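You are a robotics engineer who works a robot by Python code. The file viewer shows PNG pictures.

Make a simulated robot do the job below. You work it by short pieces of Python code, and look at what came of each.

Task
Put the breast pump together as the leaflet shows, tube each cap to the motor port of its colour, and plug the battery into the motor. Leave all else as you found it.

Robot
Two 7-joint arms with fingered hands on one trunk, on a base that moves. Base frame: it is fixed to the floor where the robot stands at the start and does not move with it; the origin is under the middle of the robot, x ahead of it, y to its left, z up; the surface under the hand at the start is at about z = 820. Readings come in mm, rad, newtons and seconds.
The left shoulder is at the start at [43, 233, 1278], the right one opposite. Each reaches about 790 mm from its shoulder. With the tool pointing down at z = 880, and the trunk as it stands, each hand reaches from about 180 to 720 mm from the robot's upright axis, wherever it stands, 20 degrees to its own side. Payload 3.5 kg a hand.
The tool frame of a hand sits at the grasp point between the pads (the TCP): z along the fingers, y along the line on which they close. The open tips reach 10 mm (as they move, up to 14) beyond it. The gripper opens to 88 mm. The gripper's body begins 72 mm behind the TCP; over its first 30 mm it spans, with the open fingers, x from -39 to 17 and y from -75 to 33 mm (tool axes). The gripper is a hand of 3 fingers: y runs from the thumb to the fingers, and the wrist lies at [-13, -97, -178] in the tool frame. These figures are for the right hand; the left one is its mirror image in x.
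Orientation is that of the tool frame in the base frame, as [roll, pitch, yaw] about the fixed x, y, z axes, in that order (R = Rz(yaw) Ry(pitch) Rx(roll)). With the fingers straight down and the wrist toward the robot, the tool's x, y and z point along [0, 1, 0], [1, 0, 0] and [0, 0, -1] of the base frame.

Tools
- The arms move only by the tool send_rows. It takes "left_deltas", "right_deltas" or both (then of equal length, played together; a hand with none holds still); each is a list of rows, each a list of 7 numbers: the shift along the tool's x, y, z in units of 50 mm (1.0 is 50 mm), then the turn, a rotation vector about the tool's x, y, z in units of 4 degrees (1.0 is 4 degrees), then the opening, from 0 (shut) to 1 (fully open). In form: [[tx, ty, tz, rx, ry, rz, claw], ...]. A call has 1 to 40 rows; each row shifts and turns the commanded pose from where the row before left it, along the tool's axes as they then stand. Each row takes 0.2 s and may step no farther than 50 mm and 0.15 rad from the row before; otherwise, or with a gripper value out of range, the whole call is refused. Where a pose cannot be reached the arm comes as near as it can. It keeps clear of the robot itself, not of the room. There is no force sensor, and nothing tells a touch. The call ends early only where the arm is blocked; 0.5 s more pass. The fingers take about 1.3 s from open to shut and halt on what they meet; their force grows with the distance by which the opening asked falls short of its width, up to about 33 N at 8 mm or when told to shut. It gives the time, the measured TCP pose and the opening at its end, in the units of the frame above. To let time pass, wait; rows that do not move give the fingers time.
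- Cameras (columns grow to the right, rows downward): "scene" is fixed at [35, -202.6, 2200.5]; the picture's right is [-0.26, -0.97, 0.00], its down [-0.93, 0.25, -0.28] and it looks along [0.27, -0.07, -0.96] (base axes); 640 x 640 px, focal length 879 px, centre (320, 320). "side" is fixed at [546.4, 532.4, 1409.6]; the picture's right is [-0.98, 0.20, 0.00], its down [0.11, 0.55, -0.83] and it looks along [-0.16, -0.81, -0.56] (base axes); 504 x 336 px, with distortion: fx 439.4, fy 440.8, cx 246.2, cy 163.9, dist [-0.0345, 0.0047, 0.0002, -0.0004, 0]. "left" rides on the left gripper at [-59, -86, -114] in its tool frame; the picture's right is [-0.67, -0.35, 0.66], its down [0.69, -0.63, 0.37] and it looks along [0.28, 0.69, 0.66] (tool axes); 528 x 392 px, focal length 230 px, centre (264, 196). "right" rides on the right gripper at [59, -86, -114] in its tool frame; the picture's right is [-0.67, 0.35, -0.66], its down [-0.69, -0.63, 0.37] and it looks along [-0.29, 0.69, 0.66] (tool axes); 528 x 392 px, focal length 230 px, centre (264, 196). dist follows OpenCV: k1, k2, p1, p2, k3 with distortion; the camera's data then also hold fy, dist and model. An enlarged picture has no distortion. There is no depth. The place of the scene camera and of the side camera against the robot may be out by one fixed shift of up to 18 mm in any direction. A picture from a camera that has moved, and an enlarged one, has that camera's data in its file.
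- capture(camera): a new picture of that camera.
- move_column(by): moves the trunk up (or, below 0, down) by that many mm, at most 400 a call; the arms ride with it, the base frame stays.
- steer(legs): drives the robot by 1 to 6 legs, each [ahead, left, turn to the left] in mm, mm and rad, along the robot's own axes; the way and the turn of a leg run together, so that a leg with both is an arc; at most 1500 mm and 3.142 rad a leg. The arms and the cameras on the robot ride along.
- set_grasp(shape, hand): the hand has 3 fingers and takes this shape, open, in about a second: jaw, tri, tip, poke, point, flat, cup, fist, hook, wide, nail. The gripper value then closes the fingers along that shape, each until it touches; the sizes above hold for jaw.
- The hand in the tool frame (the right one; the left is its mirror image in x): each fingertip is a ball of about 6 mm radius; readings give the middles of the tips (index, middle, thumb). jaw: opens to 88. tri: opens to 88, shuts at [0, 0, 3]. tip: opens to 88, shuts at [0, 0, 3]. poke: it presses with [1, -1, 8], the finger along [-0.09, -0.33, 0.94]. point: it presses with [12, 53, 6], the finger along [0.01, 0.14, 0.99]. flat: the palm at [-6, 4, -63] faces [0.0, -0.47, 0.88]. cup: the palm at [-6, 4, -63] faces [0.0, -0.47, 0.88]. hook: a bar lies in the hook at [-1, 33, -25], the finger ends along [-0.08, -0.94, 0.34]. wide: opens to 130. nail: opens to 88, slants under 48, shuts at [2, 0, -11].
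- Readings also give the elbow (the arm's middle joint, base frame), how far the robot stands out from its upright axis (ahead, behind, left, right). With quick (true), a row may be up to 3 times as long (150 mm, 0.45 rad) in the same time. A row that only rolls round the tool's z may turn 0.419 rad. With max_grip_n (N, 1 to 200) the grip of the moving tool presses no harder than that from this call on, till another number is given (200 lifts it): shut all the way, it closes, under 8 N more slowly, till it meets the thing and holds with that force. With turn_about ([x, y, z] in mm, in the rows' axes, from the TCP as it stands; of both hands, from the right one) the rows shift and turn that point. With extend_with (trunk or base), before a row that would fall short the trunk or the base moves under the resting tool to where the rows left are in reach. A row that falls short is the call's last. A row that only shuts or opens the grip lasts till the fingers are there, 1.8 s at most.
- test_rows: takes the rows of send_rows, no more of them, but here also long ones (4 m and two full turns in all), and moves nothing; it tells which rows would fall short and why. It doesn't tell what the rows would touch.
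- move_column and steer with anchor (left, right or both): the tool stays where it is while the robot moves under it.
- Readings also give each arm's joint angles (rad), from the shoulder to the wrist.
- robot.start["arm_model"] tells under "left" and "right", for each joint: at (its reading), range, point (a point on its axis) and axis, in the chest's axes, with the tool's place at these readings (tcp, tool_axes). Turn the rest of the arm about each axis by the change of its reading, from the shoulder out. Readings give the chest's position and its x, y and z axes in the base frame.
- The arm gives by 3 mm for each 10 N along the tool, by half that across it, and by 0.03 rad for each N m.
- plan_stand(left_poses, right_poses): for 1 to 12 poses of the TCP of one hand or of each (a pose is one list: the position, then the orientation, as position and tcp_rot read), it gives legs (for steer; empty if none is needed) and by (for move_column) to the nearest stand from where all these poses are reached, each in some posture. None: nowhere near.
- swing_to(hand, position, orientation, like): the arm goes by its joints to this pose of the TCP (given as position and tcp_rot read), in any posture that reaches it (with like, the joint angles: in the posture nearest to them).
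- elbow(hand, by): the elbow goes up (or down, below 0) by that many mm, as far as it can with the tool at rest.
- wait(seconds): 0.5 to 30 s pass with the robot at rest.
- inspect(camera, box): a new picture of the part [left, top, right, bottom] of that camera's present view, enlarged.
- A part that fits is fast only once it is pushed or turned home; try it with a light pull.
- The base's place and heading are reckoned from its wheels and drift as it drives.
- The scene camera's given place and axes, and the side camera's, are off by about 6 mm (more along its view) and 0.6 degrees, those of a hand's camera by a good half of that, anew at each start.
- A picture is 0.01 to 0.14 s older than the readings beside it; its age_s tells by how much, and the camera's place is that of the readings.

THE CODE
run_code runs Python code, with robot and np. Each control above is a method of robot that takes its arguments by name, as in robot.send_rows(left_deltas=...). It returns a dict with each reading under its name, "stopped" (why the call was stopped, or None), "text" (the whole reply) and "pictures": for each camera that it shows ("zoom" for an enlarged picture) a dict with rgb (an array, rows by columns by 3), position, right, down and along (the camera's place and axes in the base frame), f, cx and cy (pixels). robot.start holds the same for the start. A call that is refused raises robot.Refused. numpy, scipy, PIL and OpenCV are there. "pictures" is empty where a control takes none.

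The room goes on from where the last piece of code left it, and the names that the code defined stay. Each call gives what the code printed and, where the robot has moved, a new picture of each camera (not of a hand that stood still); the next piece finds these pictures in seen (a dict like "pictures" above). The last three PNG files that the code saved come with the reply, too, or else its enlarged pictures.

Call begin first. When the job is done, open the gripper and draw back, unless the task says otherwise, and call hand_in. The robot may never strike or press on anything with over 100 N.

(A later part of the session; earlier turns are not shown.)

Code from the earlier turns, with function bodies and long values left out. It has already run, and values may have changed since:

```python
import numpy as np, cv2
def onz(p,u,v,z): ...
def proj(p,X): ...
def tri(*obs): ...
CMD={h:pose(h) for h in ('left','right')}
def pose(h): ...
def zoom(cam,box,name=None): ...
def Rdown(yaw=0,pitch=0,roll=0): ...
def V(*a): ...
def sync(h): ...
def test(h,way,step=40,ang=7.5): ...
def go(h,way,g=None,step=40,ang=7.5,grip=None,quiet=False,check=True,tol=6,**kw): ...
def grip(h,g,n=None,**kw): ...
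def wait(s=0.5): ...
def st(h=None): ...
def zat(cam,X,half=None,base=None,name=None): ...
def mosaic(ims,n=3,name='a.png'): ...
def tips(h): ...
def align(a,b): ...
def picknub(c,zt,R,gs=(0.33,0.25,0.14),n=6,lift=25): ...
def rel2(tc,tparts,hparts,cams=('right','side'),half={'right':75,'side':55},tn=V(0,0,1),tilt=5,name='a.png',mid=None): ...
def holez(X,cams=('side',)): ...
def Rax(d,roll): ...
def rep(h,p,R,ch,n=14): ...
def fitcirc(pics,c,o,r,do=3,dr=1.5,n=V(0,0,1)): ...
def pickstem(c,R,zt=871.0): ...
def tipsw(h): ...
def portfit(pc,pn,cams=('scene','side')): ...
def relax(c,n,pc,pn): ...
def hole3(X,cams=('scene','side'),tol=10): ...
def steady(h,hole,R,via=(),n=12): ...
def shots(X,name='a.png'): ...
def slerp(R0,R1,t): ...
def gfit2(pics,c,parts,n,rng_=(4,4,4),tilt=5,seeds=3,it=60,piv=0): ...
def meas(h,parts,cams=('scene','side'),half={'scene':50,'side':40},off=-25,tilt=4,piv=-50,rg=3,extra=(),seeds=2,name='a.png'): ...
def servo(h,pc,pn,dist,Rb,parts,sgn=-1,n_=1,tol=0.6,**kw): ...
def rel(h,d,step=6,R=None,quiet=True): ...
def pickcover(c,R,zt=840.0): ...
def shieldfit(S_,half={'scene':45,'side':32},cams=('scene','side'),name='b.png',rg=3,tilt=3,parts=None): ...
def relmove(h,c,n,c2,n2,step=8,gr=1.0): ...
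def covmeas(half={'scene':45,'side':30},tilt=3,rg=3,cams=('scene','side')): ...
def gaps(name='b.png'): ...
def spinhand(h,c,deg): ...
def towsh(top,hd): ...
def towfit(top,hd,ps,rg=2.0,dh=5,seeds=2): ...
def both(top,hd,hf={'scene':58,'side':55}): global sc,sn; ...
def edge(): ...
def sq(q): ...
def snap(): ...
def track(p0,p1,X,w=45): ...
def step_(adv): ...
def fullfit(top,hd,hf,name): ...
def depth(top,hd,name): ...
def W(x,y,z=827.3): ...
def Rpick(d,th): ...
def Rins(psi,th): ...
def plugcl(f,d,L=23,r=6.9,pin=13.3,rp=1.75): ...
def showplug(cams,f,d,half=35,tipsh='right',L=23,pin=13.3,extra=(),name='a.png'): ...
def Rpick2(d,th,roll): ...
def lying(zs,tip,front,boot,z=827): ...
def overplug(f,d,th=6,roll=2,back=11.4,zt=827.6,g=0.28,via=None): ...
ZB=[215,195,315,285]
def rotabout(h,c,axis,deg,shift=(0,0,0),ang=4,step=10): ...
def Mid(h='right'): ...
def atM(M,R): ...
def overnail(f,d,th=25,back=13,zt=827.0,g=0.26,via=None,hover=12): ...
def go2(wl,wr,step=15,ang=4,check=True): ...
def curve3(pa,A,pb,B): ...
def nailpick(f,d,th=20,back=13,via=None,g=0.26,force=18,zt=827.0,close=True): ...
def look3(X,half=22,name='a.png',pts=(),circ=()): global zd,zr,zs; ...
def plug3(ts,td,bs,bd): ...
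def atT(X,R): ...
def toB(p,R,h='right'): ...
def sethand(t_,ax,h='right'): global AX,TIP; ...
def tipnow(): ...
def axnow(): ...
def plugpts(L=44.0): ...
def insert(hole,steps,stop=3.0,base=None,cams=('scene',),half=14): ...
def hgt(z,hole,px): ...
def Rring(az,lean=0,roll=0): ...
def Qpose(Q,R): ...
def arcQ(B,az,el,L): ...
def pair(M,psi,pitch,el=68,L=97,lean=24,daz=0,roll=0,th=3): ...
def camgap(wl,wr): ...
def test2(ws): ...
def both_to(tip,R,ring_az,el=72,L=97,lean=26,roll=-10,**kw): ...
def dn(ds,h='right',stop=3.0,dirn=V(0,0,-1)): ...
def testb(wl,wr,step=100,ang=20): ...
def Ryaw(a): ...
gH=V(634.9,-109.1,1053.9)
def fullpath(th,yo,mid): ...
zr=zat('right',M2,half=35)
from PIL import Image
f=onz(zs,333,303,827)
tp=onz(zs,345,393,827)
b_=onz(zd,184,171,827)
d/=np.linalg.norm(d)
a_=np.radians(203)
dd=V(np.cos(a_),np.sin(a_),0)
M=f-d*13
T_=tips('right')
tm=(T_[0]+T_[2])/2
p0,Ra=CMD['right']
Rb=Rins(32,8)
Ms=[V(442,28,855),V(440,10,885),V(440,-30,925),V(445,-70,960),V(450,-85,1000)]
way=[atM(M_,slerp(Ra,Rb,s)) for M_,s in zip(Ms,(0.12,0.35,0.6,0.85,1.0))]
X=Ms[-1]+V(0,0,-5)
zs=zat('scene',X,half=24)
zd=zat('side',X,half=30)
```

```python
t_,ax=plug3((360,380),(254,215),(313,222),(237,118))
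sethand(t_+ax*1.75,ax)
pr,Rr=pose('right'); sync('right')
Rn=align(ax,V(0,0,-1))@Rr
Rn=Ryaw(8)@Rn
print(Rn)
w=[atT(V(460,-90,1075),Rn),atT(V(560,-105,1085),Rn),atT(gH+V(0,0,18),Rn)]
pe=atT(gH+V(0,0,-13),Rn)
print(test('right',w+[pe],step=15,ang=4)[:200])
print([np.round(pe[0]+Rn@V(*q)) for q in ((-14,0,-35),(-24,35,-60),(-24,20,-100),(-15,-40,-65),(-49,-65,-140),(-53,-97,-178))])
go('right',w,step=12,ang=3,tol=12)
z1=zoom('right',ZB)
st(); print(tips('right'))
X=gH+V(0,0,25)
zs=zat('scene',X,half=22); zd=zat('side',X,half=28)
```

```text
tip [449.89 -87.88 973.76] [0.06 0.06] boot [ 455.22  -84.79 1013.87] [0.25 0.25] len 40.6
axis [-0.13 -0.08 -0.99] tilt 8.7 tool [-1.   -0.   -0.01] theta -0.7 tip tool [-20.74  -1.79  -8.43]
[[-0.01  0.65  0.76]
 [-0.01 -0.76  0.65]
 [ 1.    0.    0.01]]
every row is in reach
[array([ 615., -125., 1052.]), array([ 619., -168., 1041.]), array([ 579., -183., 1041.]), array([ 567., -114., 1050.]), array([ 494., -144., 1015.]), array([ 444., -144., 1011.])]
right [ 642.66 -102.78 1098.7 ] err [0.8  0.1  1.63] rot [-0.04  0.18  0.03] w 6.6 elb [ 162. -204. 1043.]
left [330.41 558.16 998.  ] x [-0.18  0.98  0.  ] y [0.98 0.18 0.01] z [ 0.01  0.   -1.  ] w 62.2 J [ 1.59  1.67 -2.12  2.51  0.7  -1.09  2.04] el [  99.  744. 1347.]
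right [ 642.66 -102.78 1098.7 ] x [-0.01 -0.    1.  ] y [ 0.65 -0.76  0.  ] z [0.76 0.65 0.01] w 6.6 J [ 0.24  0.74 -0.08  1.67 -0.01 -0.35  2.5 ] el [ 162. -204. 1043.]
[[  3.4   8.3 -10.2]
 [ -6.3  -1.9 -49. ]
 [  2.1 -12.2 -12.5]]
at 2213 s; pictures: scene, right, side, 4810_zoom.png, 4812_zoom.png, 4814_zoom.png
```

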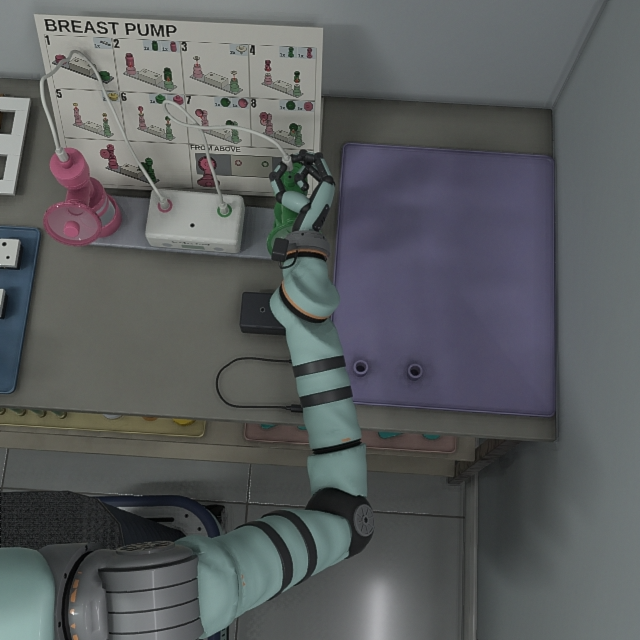

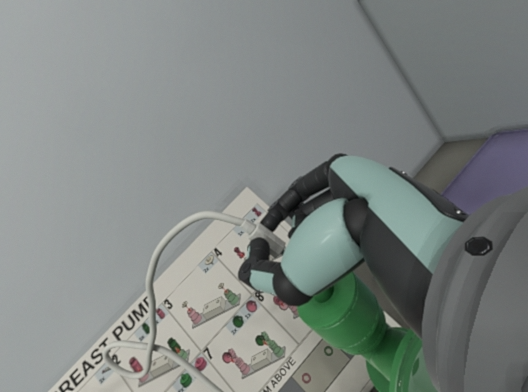

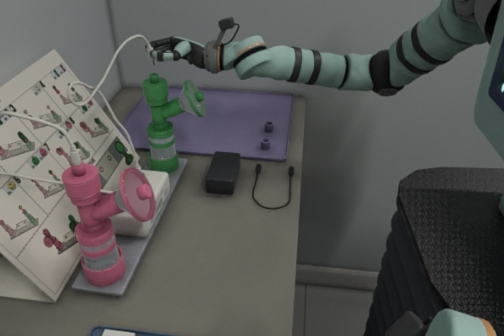

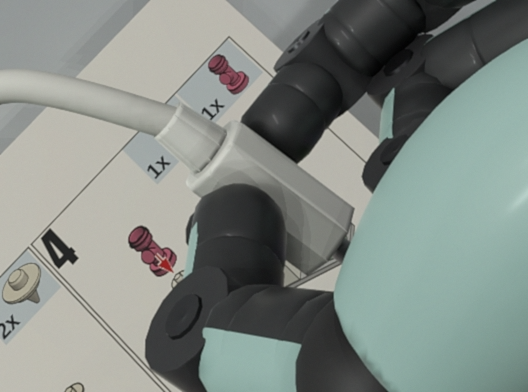

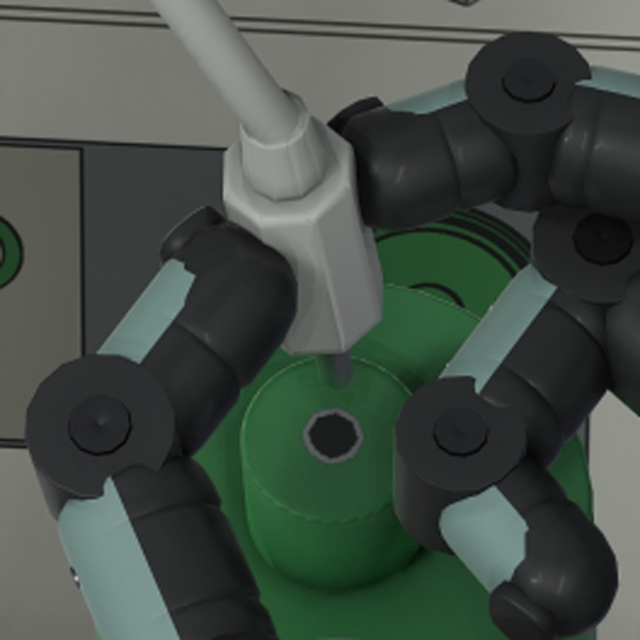

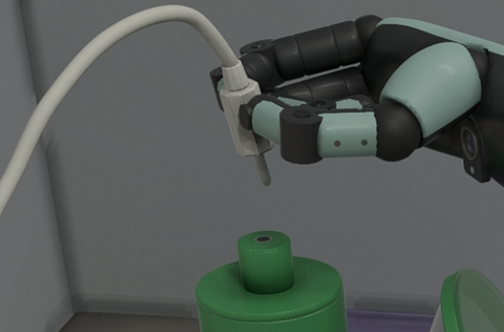

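```python
t_,ax=plug3((336,372),(267,181),(274,120),(231,66))
hh=tri((zs,333,435),(zd,263,239)); print(hh)
gH=hh[0]
zc=zat('side',V(560,-120,1040),half=70)
```

```text
tip [ 631.32 -110.41 1074.41] [0.14 0.14] boot [ 636.81 -105.53 1115.29] [0. 0.] len 41.5
axis [-0.13 -0.12 -0.98] tilt 10.2 tool [-0.98  0.   -0.19] theta -10.7 tip tool [-24.17  -1.55 -13.8 ]
(array([ 634.68, -109.2 , 1053.91]), array([0.01, 0.01]))
at 2213 s; pictures: 4817_zoom.png
```

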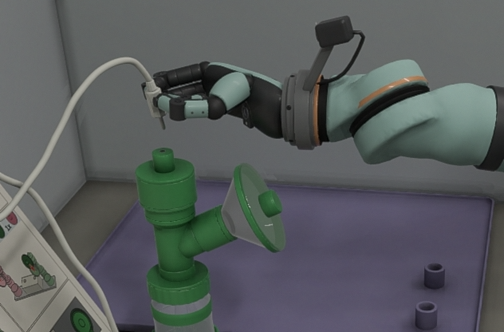

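```python
sethand(t_+ax*1.75,ax)
pr,Rr=pose('right'); sync('right')
Rn=slerp(Rr,align(ax,V(0,0,-1))@Rr,0.15)
axn=Rn@Rr.T@ax
w=[atT(gH-axn*8,Rn),atT(gH-axn*2,Rn)]
go('right',w,step=5,ang=2,tol=12)
print(tipnow(),axnow()); print(tips('right'))
X=gH+V(0,0,15)
zs=zat('scene',X,half=18); zd=zat('side',X,half=22)
```

```text
right [ 644.95  -99.09 1079.1 ] err [-0.3   2.58 -1.48] rot [-0.12  0.09  0.06] w 6.6 elb [ 164. -189. 1030.]
[ 634.9  -109.   1055.89] [-0.12 -0.1  -0.99]
[[  3.4   8.3 -10.2]
 [ -6.3  -1.9 -49. ]
 [  2.1 -12.2 -12.5]]
at 2215 s; pictures: scene, right, side, 4821_zoom.png, 4823_zoom.png
```

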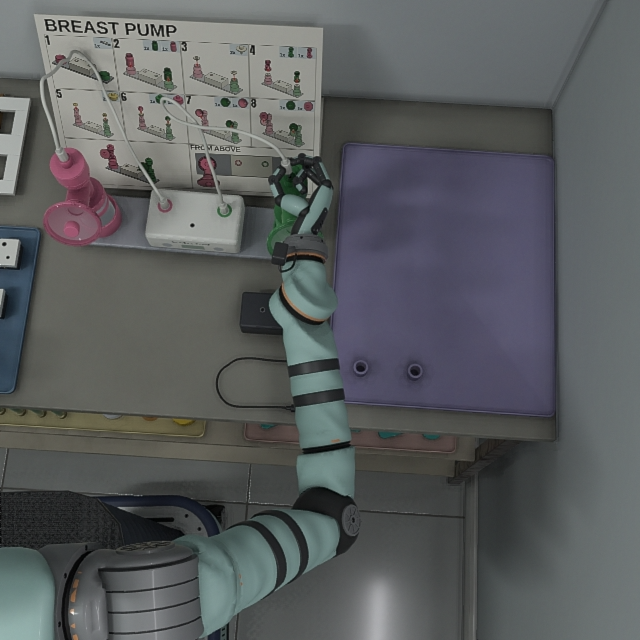

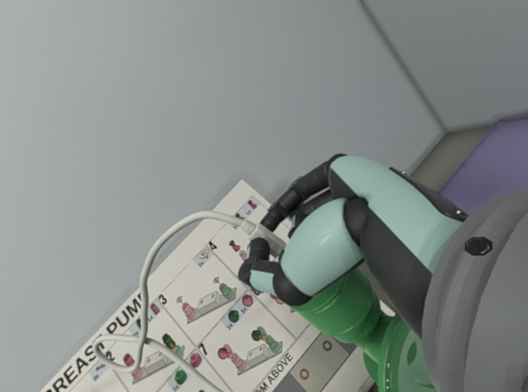

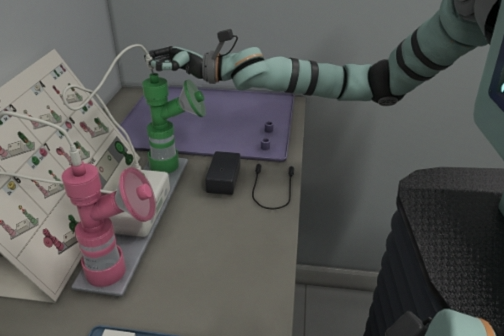

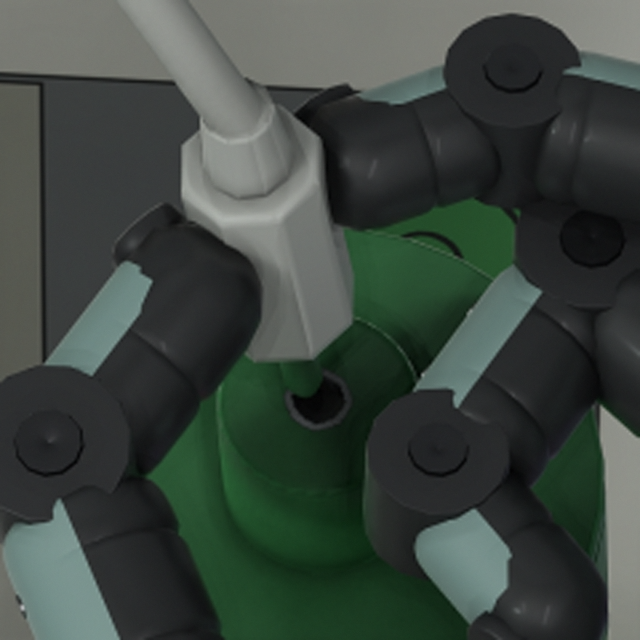

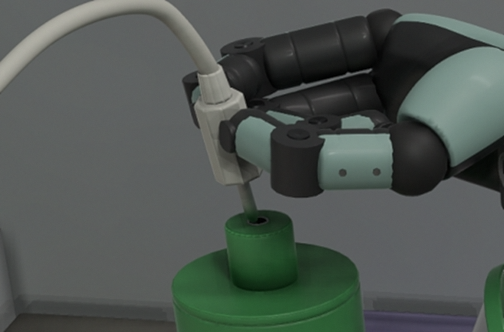

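```python
t_,ax=plug3((303,378),(252,212),(237,113),(210,71))
hh=tri((zs,318,399),(zd,259,220)); print(hh)
s=(hh[0][2]-t_[2])/ax[2]
dv=hh[0]-(t_+ax*s); print(s,dv)
pc,Rc=CMD['right']
go('right',[(pc+dv+V(0,0,0.5),Rc)],step=2,tol=12)
zs=zat('scene',X,half=18); zd=zat('side',X,half=22)
```

```text
tip [ 635.31 -107.88 1056.9 ] [0.17 0.17] boot [ 640.18 -103.2  1097.25] [0.06 0.06] len 40.9
axis [-0.12 -0.11 -0.99] tilt 9.5 tool [-0.98  0.01 -0.2 ] theta -11.4 tip tool [-21.76   0.41 -13.76]
(array([ 634.37, -109.21, 1054.25]), array([0.07, 0.07]))
2.6908501953106105 [-0.61 -1.02  0.  ]
right [ 644.22 -100.31 1080.8 ] err [-0.42  2.38 -0.28] rot [-0.12  0.09  0.06] w 6.6 elb [ 167. -188. 1032.]
at 2215 s; pictures: scene, side, 4827_zoom.png, 4829_zoom.png
```

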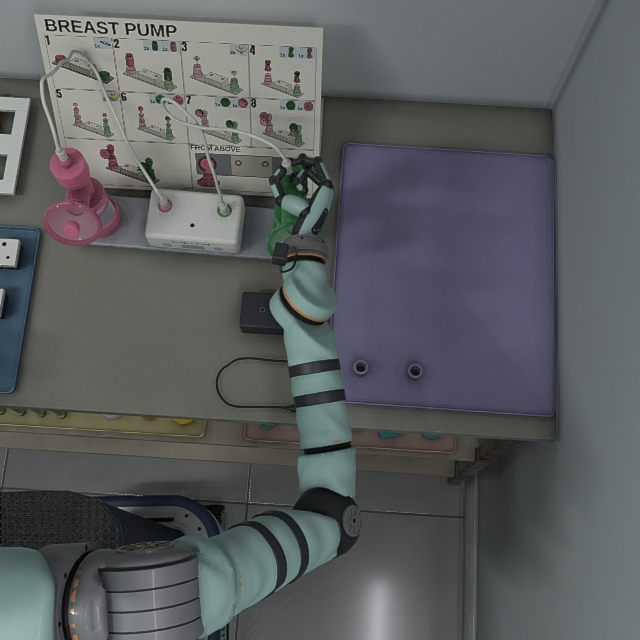

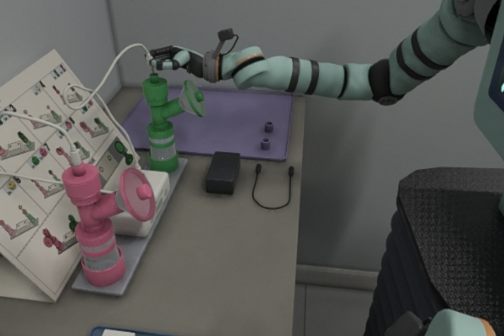

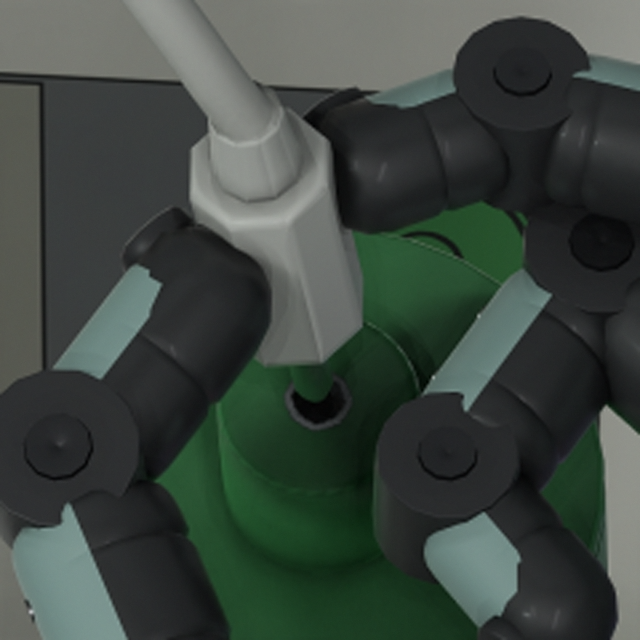

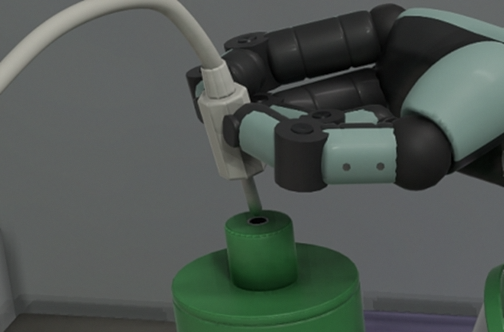

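```python
B0=(CMD['right'][0].copy(),CMD['right'][1].copy()); P0=pose('right')[0].copy()
dn([3,6.5],dirn=ax,stop=3.5)
za=zat('scene',X,half=18)
pc,Rc=CMD['right']
hz=V(ax[0],ax[1],0)
go('right',[(pc+hz*9+V(0,0,-1.5),Rc),(pc+hz*17+V(0,0,-3),Rc)],step=1.5,tol=12)
zs=zat('scene',X,half=18); zd=zat('side',X,half=22)
print(tips('right'))
```

```text
cmd 3.0 got 2.0 lag 1.0 lat [ 0.83 -0.83 -0.  ]
cmd 6.5 got 5.0 lag 1.5 lat [-0.09  0.43 -0.04]
right [ 642.84 -102.39 1073.9 ] err [1.   2.99 2.23] rot [-0.13 -0.05  0.06] w 5.8 elb [ 159. -187. 1032.]
[[  2.5   6.9 -10. ]
 [ -6.3  -1.9 -49. ]
 [  3.6 -12.6 -12. ]]
at 2220 s; pictures: scene, right, side, 4834_zoom.png, 4837_zoom.png, 4839_zoom.png
```

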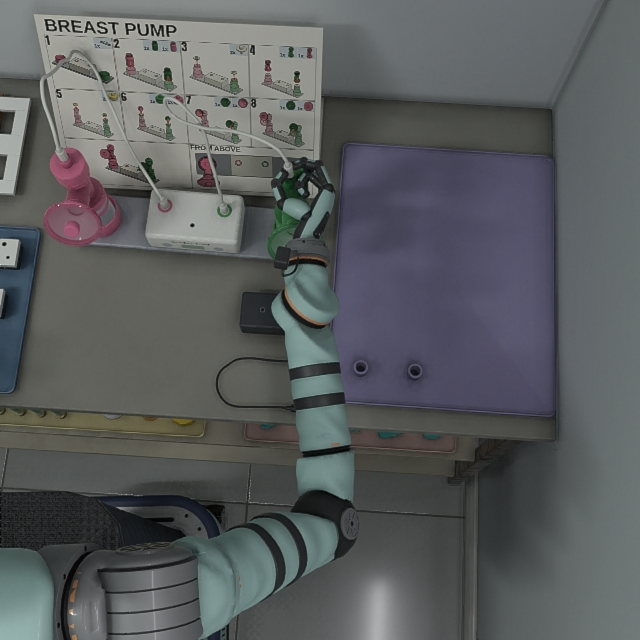

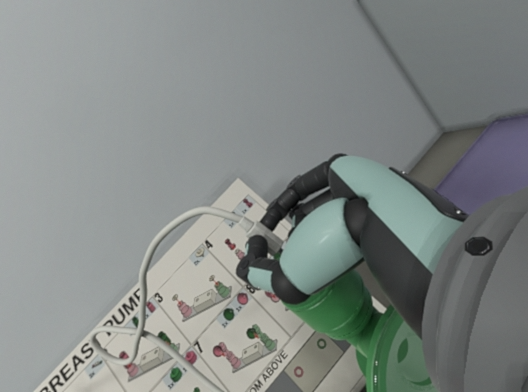

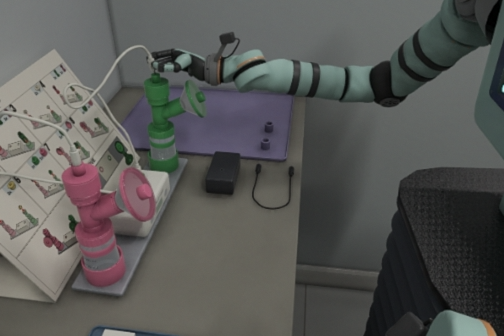

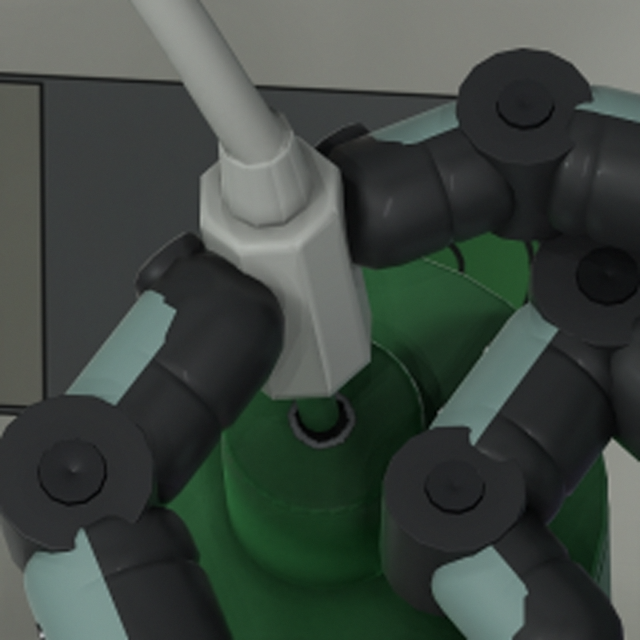

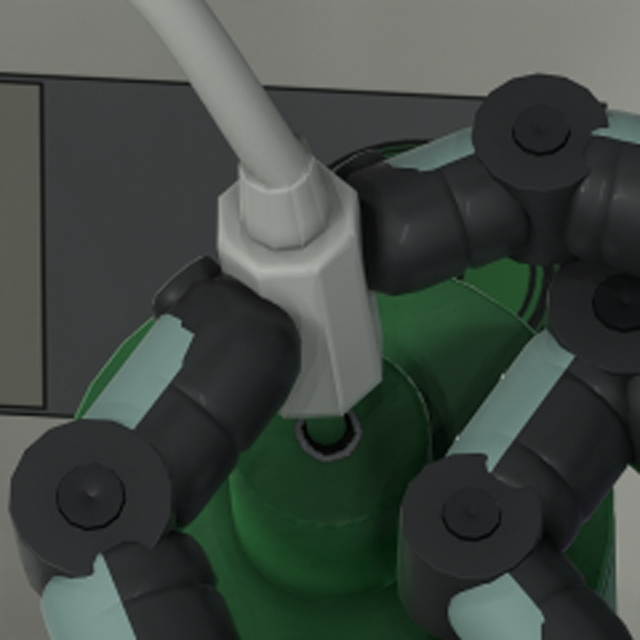

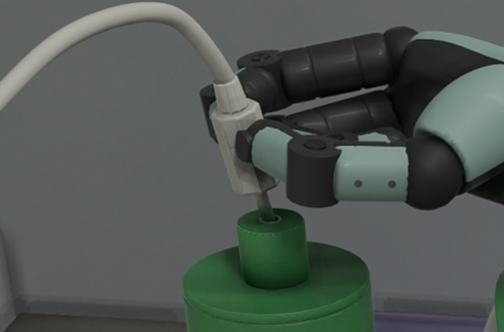

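```python
def seat(bs,bd,hs,hd):
    b=tri((zs,*bs),(zd,*bd)); h_=tri((zs,*hs),(zd,*hd))
    a=b[0]-h_[0]
    print('boot',b[0],'hole',h_[0],'rel',a,'tilt %.1f'%np.degrees(np.arctan2(np.hypot(a[0],a[1]),a[2])),b[1],h_[1])
    return b[0],h_[0]
b_,h_=seat((275,171),(227,82),(328,434),(270,219))
B0=(CMD['right'][0].copy(),CMD['right'][1].copy()); P0=pose('right')[0].copy()
dn([2,4],stop=4)
zs=zat('scene',X,half=18); zd=zat('side',X,half=22)
print(tips('right'))
```

```text
boot [ 637.12 -106.53 1093.19] hole [ 631.42 -110.29 1054.14] rel [ 5.7   3.76 39.05] tilt 9.9 [0.18 0.18] [0.2 0.2]
cmd 2.0 got 1.2 lag 0.8 lat [-1.42 -0.19  0.  ]
cmd 4.0 got 3.5 lag 0.5 lat [-0.83 -0.93  0.  ]
[[  2.5   6.9 -10. ]
 [ -6.3  -1.9 -49. ]
 [  3.6 -12.6 -12. ]]
at 2221 s; pictures: scene, right, side, 4844_zoom.png, 4846_zoom.png
```

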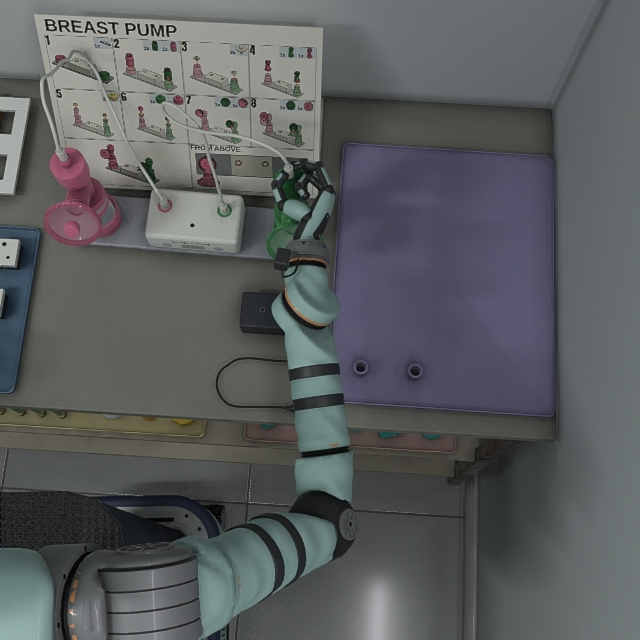

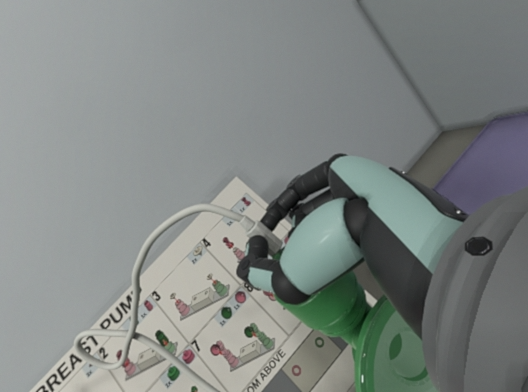

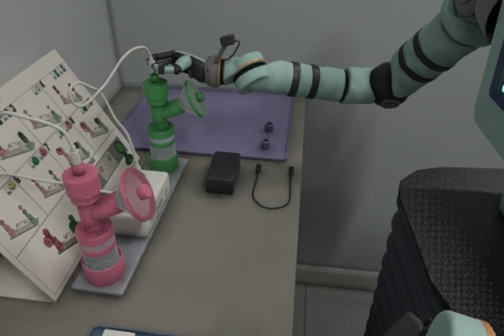

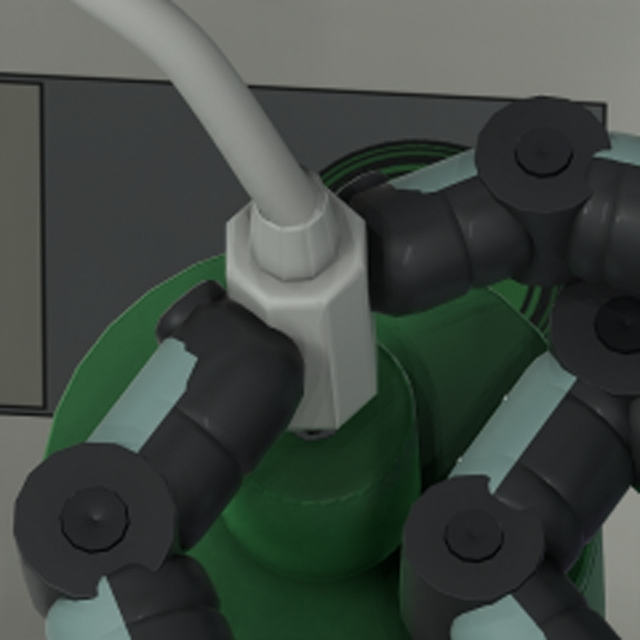

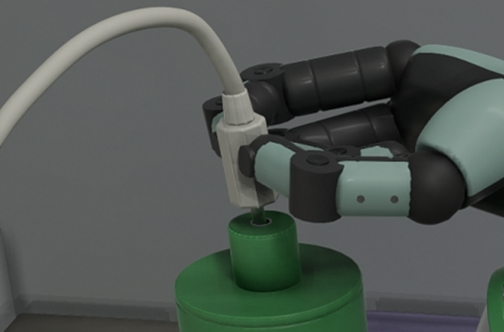

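```python
b_,h_=seat((288,202),(235,93),(314,411),(260,220))
grip('right',0.22,n=5)
pr,Rr=pose('right'); sync('right')
NG2=V(2.2,-1.0,-10.5)
Mc=pr+Rr@NG2
Rn=Rins(42,14)
print(Mc)
go('right',[(Mc+V(0,0,1.5)-Rn@NG2,Rn)],step=3,ang=3,tol=12)
wait(0.5)
zs=zat('scene',X,half=18); zd=zat('side',X,half=22); z1=zoom('right',ZB)
print(tips('right'))
```

```text
boot [ 635.82 -107.64 1089.91] hole [ 633.61 -108.88 1054.26] rel [ 2.22  1.24 35.64] tilt 4.1 [0.1 0.1] [0.31 0.31]
right [ 641.88 -103.58 1068.2 ] err [0.04 1.8  0.53] rot [-0.21  0.1   0.06] w 20.2 elb [ 159. -187. 1025.]
[ 633.19 -109.66 1070.06]
right [ 643.27 -103.3  1067.8 ] err [2.24 0.64 0.91] rot [ 0.29 -0.02 -0.26] w 20.2 elb [ 174. -247. 1094.]
[[  1.9  15.6 -11.5]
 [ -6.7  -3.1 -39.1]
 [  1.5 -17.1 -10.9]]
at 2225 s; pictures: scene, right, side, 4853_zoom.png, 4855_zoom.png, 4856_zoom.png
```

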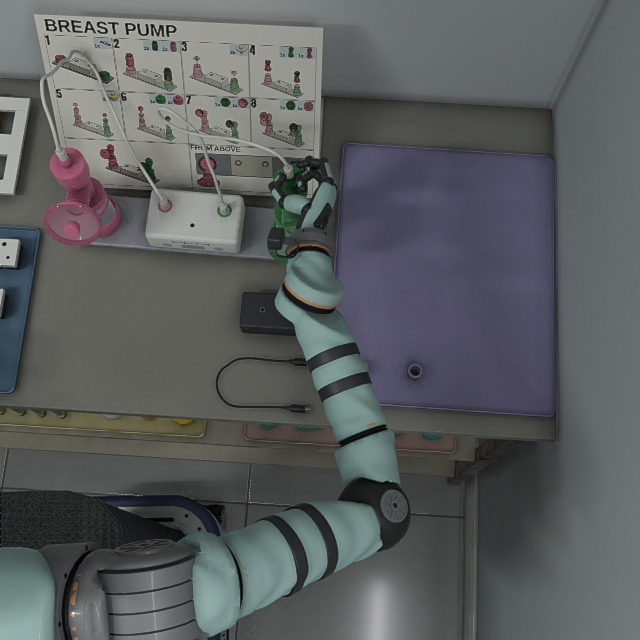

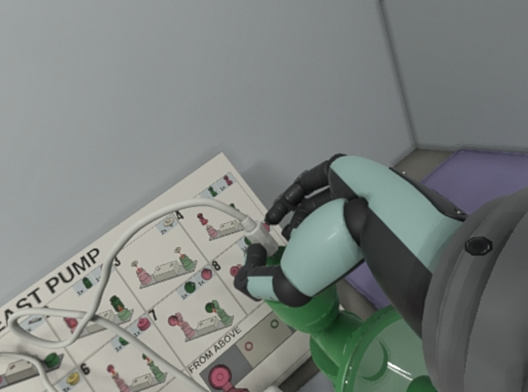

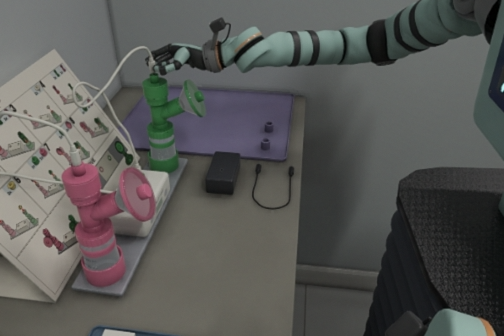

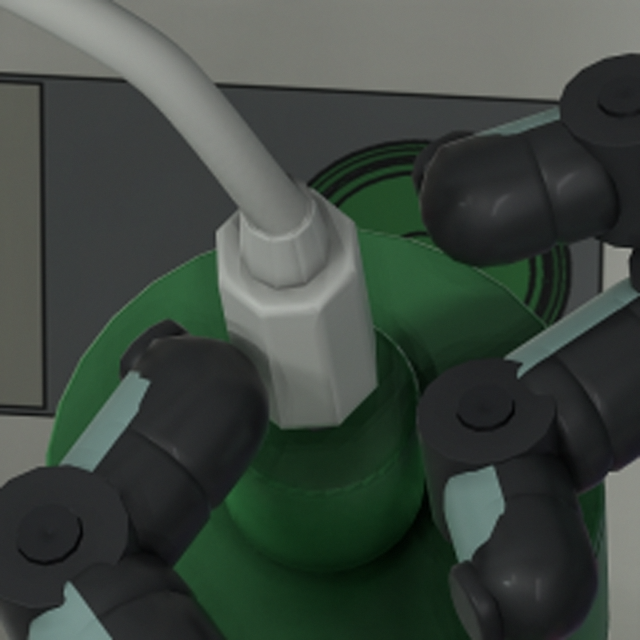

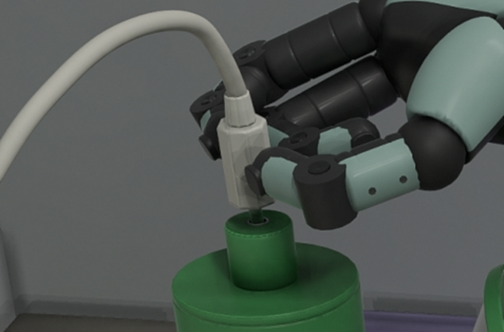

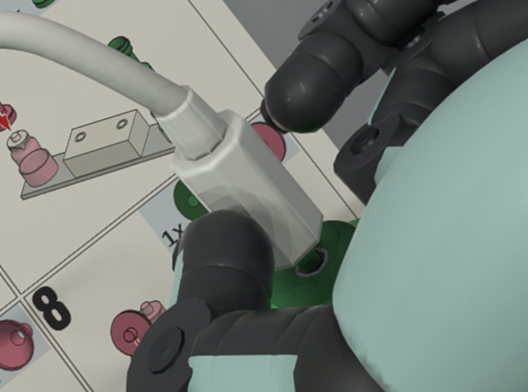

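```python
pc,Rc=CMD['right']
zh=Rc[:,2]*V(1,1,0); zh/=np.linalg.norm(zh)
go('right',[(pc-Rc[:,1]*2.1+zh*1.0+V(0,0,1.5),Rc)],step=2,tol=12)
grip('right',0,n=5); grip('right',0,n=17)
B0=(CMD['right'][0].copy(),CMD['right'][1].copy()); P0=pose('right')[0].copy()
z0=zat('scene',X,half=18)
dn([3,6,9,11.5],stop=6.5)
zs=zat('scene',X,half=18); zd=zat('side',X,half=22); z1=zoom('right',ZB)
print(tips('right'))
```

```text
right [ 641.74 -101.09 1068.1 ] err [ 1.37  0.63 -0.29] rot [ 0.29 -0.02 -0.15] w 20.2 elb [ 176. -244. 1092.]
right [ 641.77 -101.18 1068.1 ] err [ 1.4   0.53 -0.29] rot [ 0.29 -0.02 -0.26] w 9.7 elb [ 176. -244. 1092.]
right [ 641.9  -101.24 1067.7 ] err [ 1.53  0.47 -0.69] rot [ 0.37  0.05 -0.22] w 7.6 elb [ 176. -244. 1092.]
cmd 3.0 got 1.8 lag 1.2 lat [-2.24 -0.27  0.  ]
cmd 6.0 got 1.5 lag 4.5 lat [-0.7   0.18  0.  ]
cmd 9.0 got 4.5 lag 4.5 lat [ 0.11 -0.6   0.  ]
cmd 11.5 got 7.5 lag 4.0 lat [-0.95 -0.02  0.  ]
[[  3.1   7.5  -9.8]
 [ -7.1  -1.6 -50.4]
 [  4.4 -10.9 -11.8]]
at 2231 s; pictures: scene, right, side, 4868_zoom.png, 4870_zoom.png, 4871_zoom.png
```

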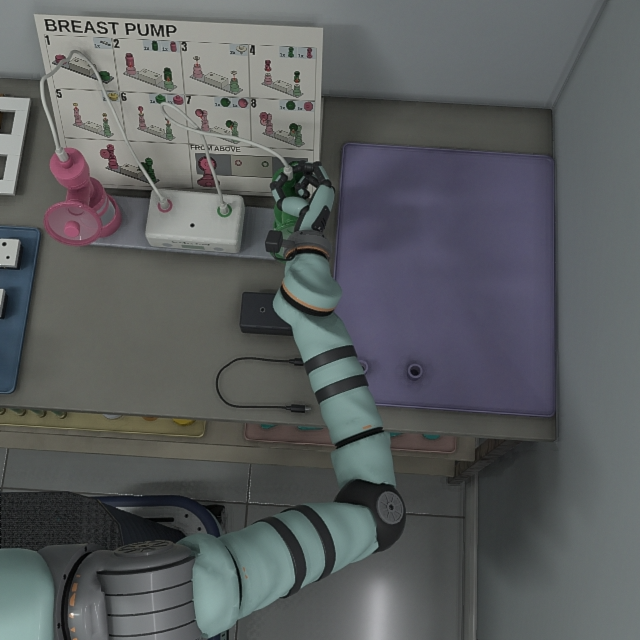

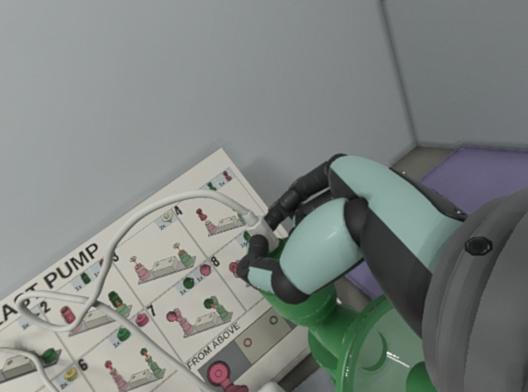

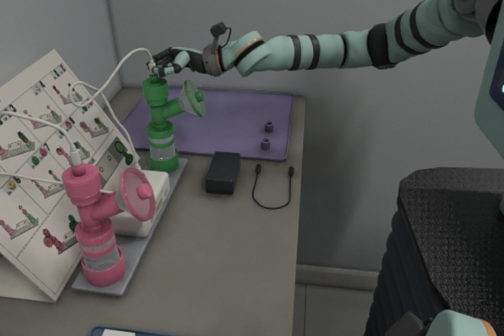

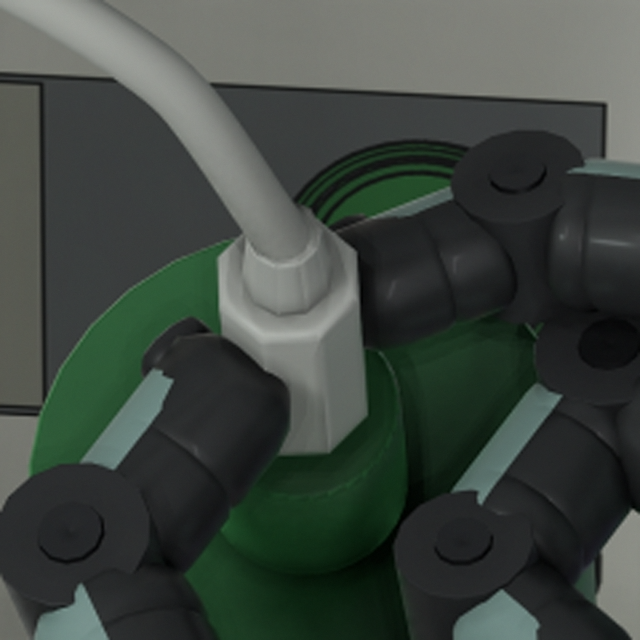

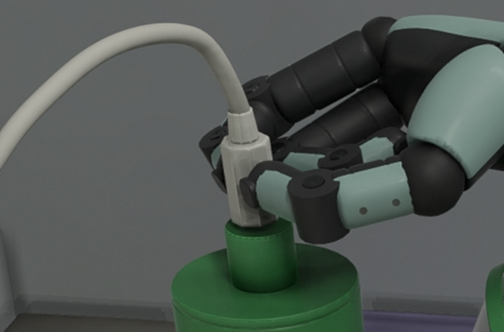

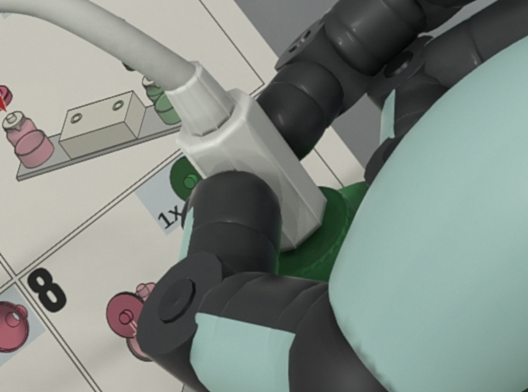

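```python
print(tri((zs,283,239),(zd,240,112)))
dn([13.5],stop=9)
dn([10,7],stop=9)
grip('right',0.3)
pc,Rc=CMD['right']
go('right',[(pc-Rc[:,2]*25+V(0,0,8),Rc),(pc-Rc[:,2]*70+V(-20,0,35),Rc)],step=12,tol=14)
wait(1.0)
zs=zat('scene',X,half=18); zd=zat('side',X,half=22)
st()
```

```text
(array([ 634.84, -107.11, 1084.96]), array([0.19, 0.19]))
cmd 13.5 got 8.4 lag 5.1 lat [-0.75  1.22  0.  ]
cmd 10.0 got 9.0 lag 1.0 lat [ 0.59 -2.55  0.  ]
cmd 7.0 got 7.5 lag -0.5 lat [-0.38 -1.62  0.  ]
right [ 641.23 -102.65 1060.7 ] err [ 0.86 -0.93 -0.69] rot [ 0.27  0.04 -0.21] w 26.6 elb [ 170. -241. 1088.]
right [ 569.   -147.81 1113.6 ] err [-0.89 -0.65  0.28] rot [ 0.38 -0.01 -0.16] w 26.6 elb [ 103. -293. 1145.]
left [330.84 559.06 998.  ] x [-0.18  0.98  0.  ] y [0.98 0.18 0.01] z [ 0.01  0.   -1.  ] w 62.2 J [ 1.59  1.67 -2.12  2.51  0.71 -1.09  2.04] el [ 100.  743. 1346.]
right [ 569.24 -148.47 1113.5 ] x [0.18 0.16 0.97] y [ 0.67 -0.74 -0.  ] z [ 0.72  0.65 -0.24] w 26.6 J [-0.01  1.19 -0.04  1.95  0.32 -0.52  2.58] el [ 103. -293. 1145.]
at 2238 s; pictures: scene, right, side, 4881_zoom.png, 4883_zoom.png
```

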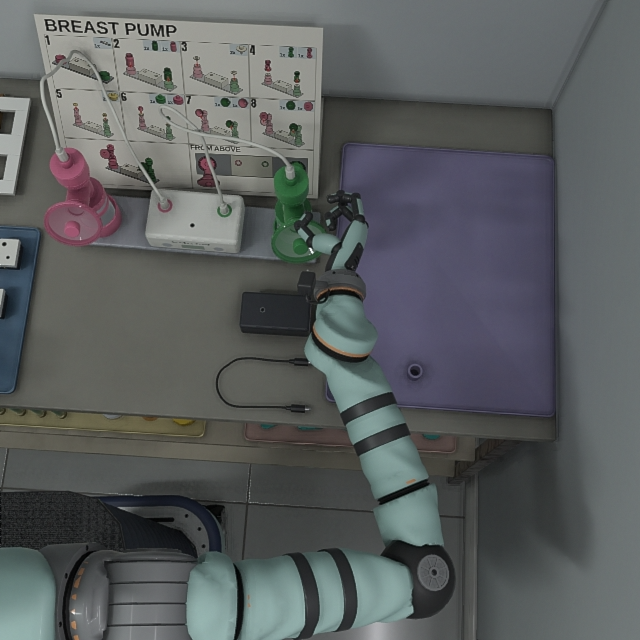

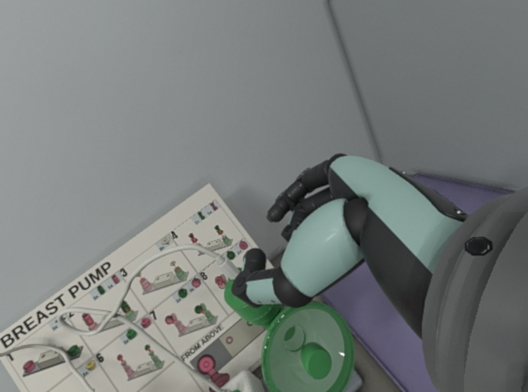

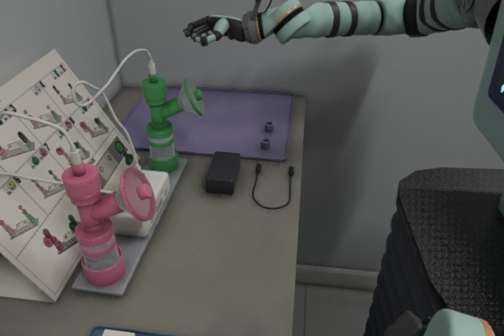

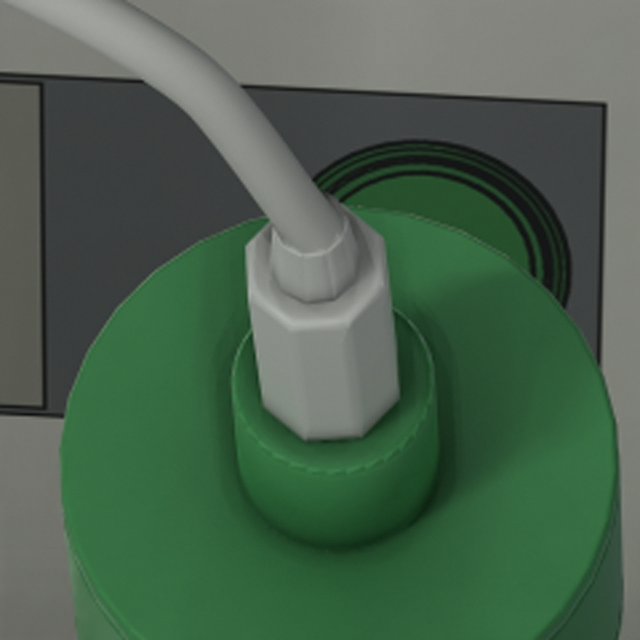

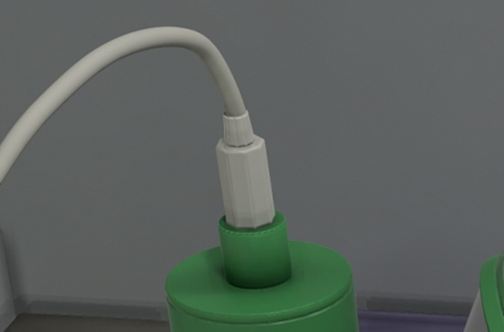

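```python
print(tri((zs,311,231),(zd,235,114)))
a=zat('side',V(636.5,-110,1066),half=13); b=zat('side',V(646,211.5,1066),half=13)
c=zat('side',V(650.7,2.9,895),half=16); 
e=zat('scene',V(650.7,2.9,895),half=16); f_=zat('scene',V(652.8,98.9,895),half=16)
mosaic([a['rgb'],b['rgb'],c['rgb']],n=3,name='a.png')
mosaic([e['rgb'],f_['rgb']],n=2,name='b.png')
```

```text
(array([ 636.84, -109.29, 1083.37]), array([0.46, 0.46]))
at 2238 s; pictures: a.png, b.png
```

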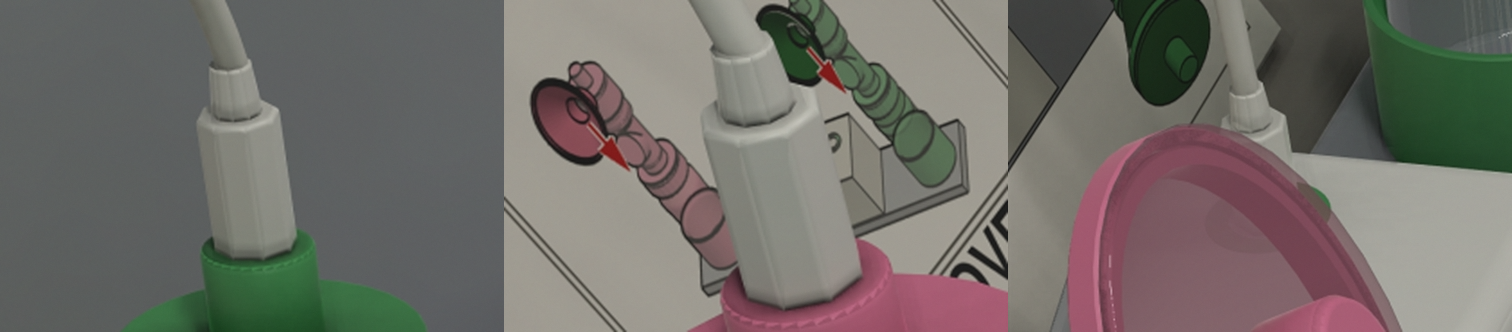

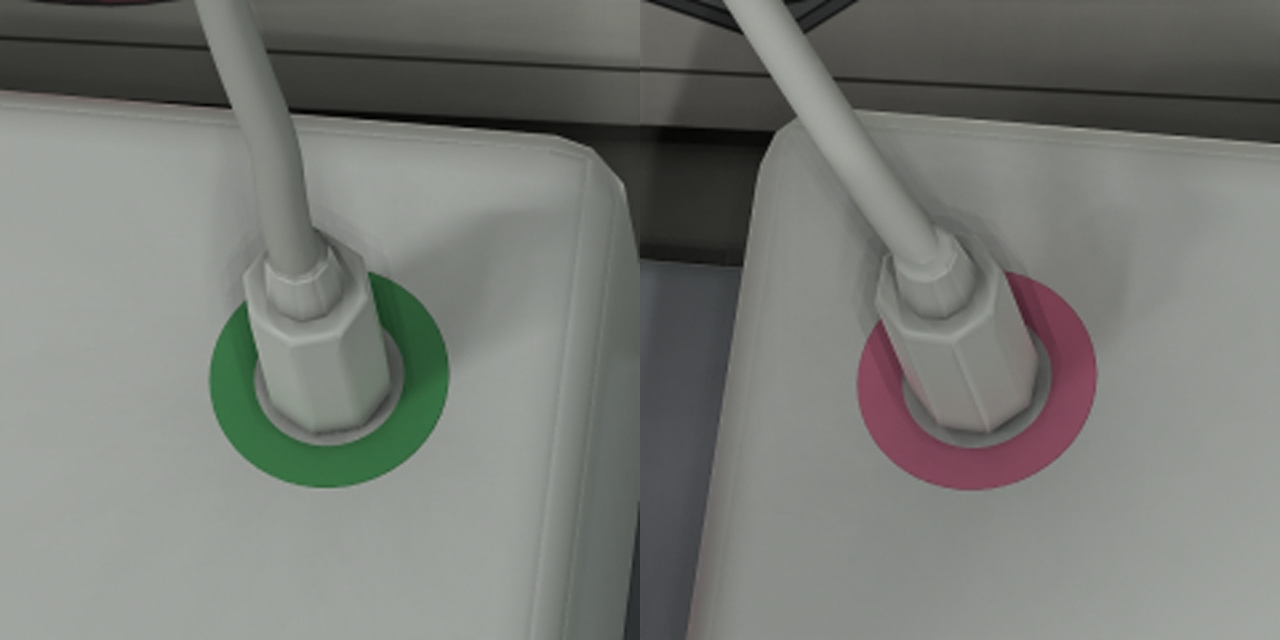

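```python
gpc=onz(e,329,381,882.2); ppc=onz(f_,977-640,380,882.2); print(gpc,ppc)
for z,c0,px,nm in ((e,gpc,(297,262),'green boot'),(f_,ppc,(923-640,253),'pink boot'),(e,gpc,(305,290),'green body'),(f_,ppc,(935-640,288),'pink body')):
    hs=np.arange(15,40,0.1); er=[np.linalg.norm(proj(z,c0+V(0,0,h_))-np.array(px)) for h_ in hs]
    print(nm,round(hs[int(np.argmin(er))],1),round(min(er),1))
zr=zat('right',V(652.8,98.9,890),half=25)
```

```text
[650.02   2.6  882.2 ] [652.3   98.85 882.2 ]
green boot 29.2 1.4
pink boot 30.8 1.5
green body 22.4 0.6
pink body 22.7 3.7
at 2238 s; pictures: none, as the robot has not moved
```

```python
sync('right')
pc,Rc=CMD['right']
w=[(V(470,-100,1110),slerp(Rc,Rdown(0),0.4)),(V(430,20,1020),Rdown(0))]
print(test('right',w,step=30,ang=7))
go('right',w,step=30,ang=7,tol=14)
wait(0.5); st()
z1=zat('scene',V(348,-138,827),half=22); z2=zat('scene',V(424,-138,827),half=22); z3=zat('scene',V(495,-71,861),half=22)
mosaic([z1['rgb'],z2['rgb'],z3['rgb']],n=3,name='a.png')
zc=zat('scene',V(420,-100,827),half=110)
Image.fromarray(zc['rgb']).save('b.png')
```

```text
every row is in reach
right [ 431.69   20.67 1018.1 ] err [ 1.69  0.67 -1.9 ] rot [ 0.06 -0.21  0.03] w 26.6 elb [ 232. -263. 1195.]
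left [331.56 559.42 998.1 ] x [-0.17  0.98  0.  ] y [0.98 0.17 0.01] z [ 0.01  0.   -1.  ] w 62.2 J [ 1.59  1.67 -2.12  2.51  0.7  -1.09  2.04] el [  99.  745. 1345.]
right [ 431.44   20.48 1018.2 ] x [-0.  1.  0.] y [1. 0. 0.] z [ 0.  0. -1.] w 26.6 J [ 0.7   1.23 -0.81  2.39  1.21 -1.74  1.87] el [ 232. -263. 1195.]
at 2242 s; pictures: scene, right, side, a.png, b.png
```

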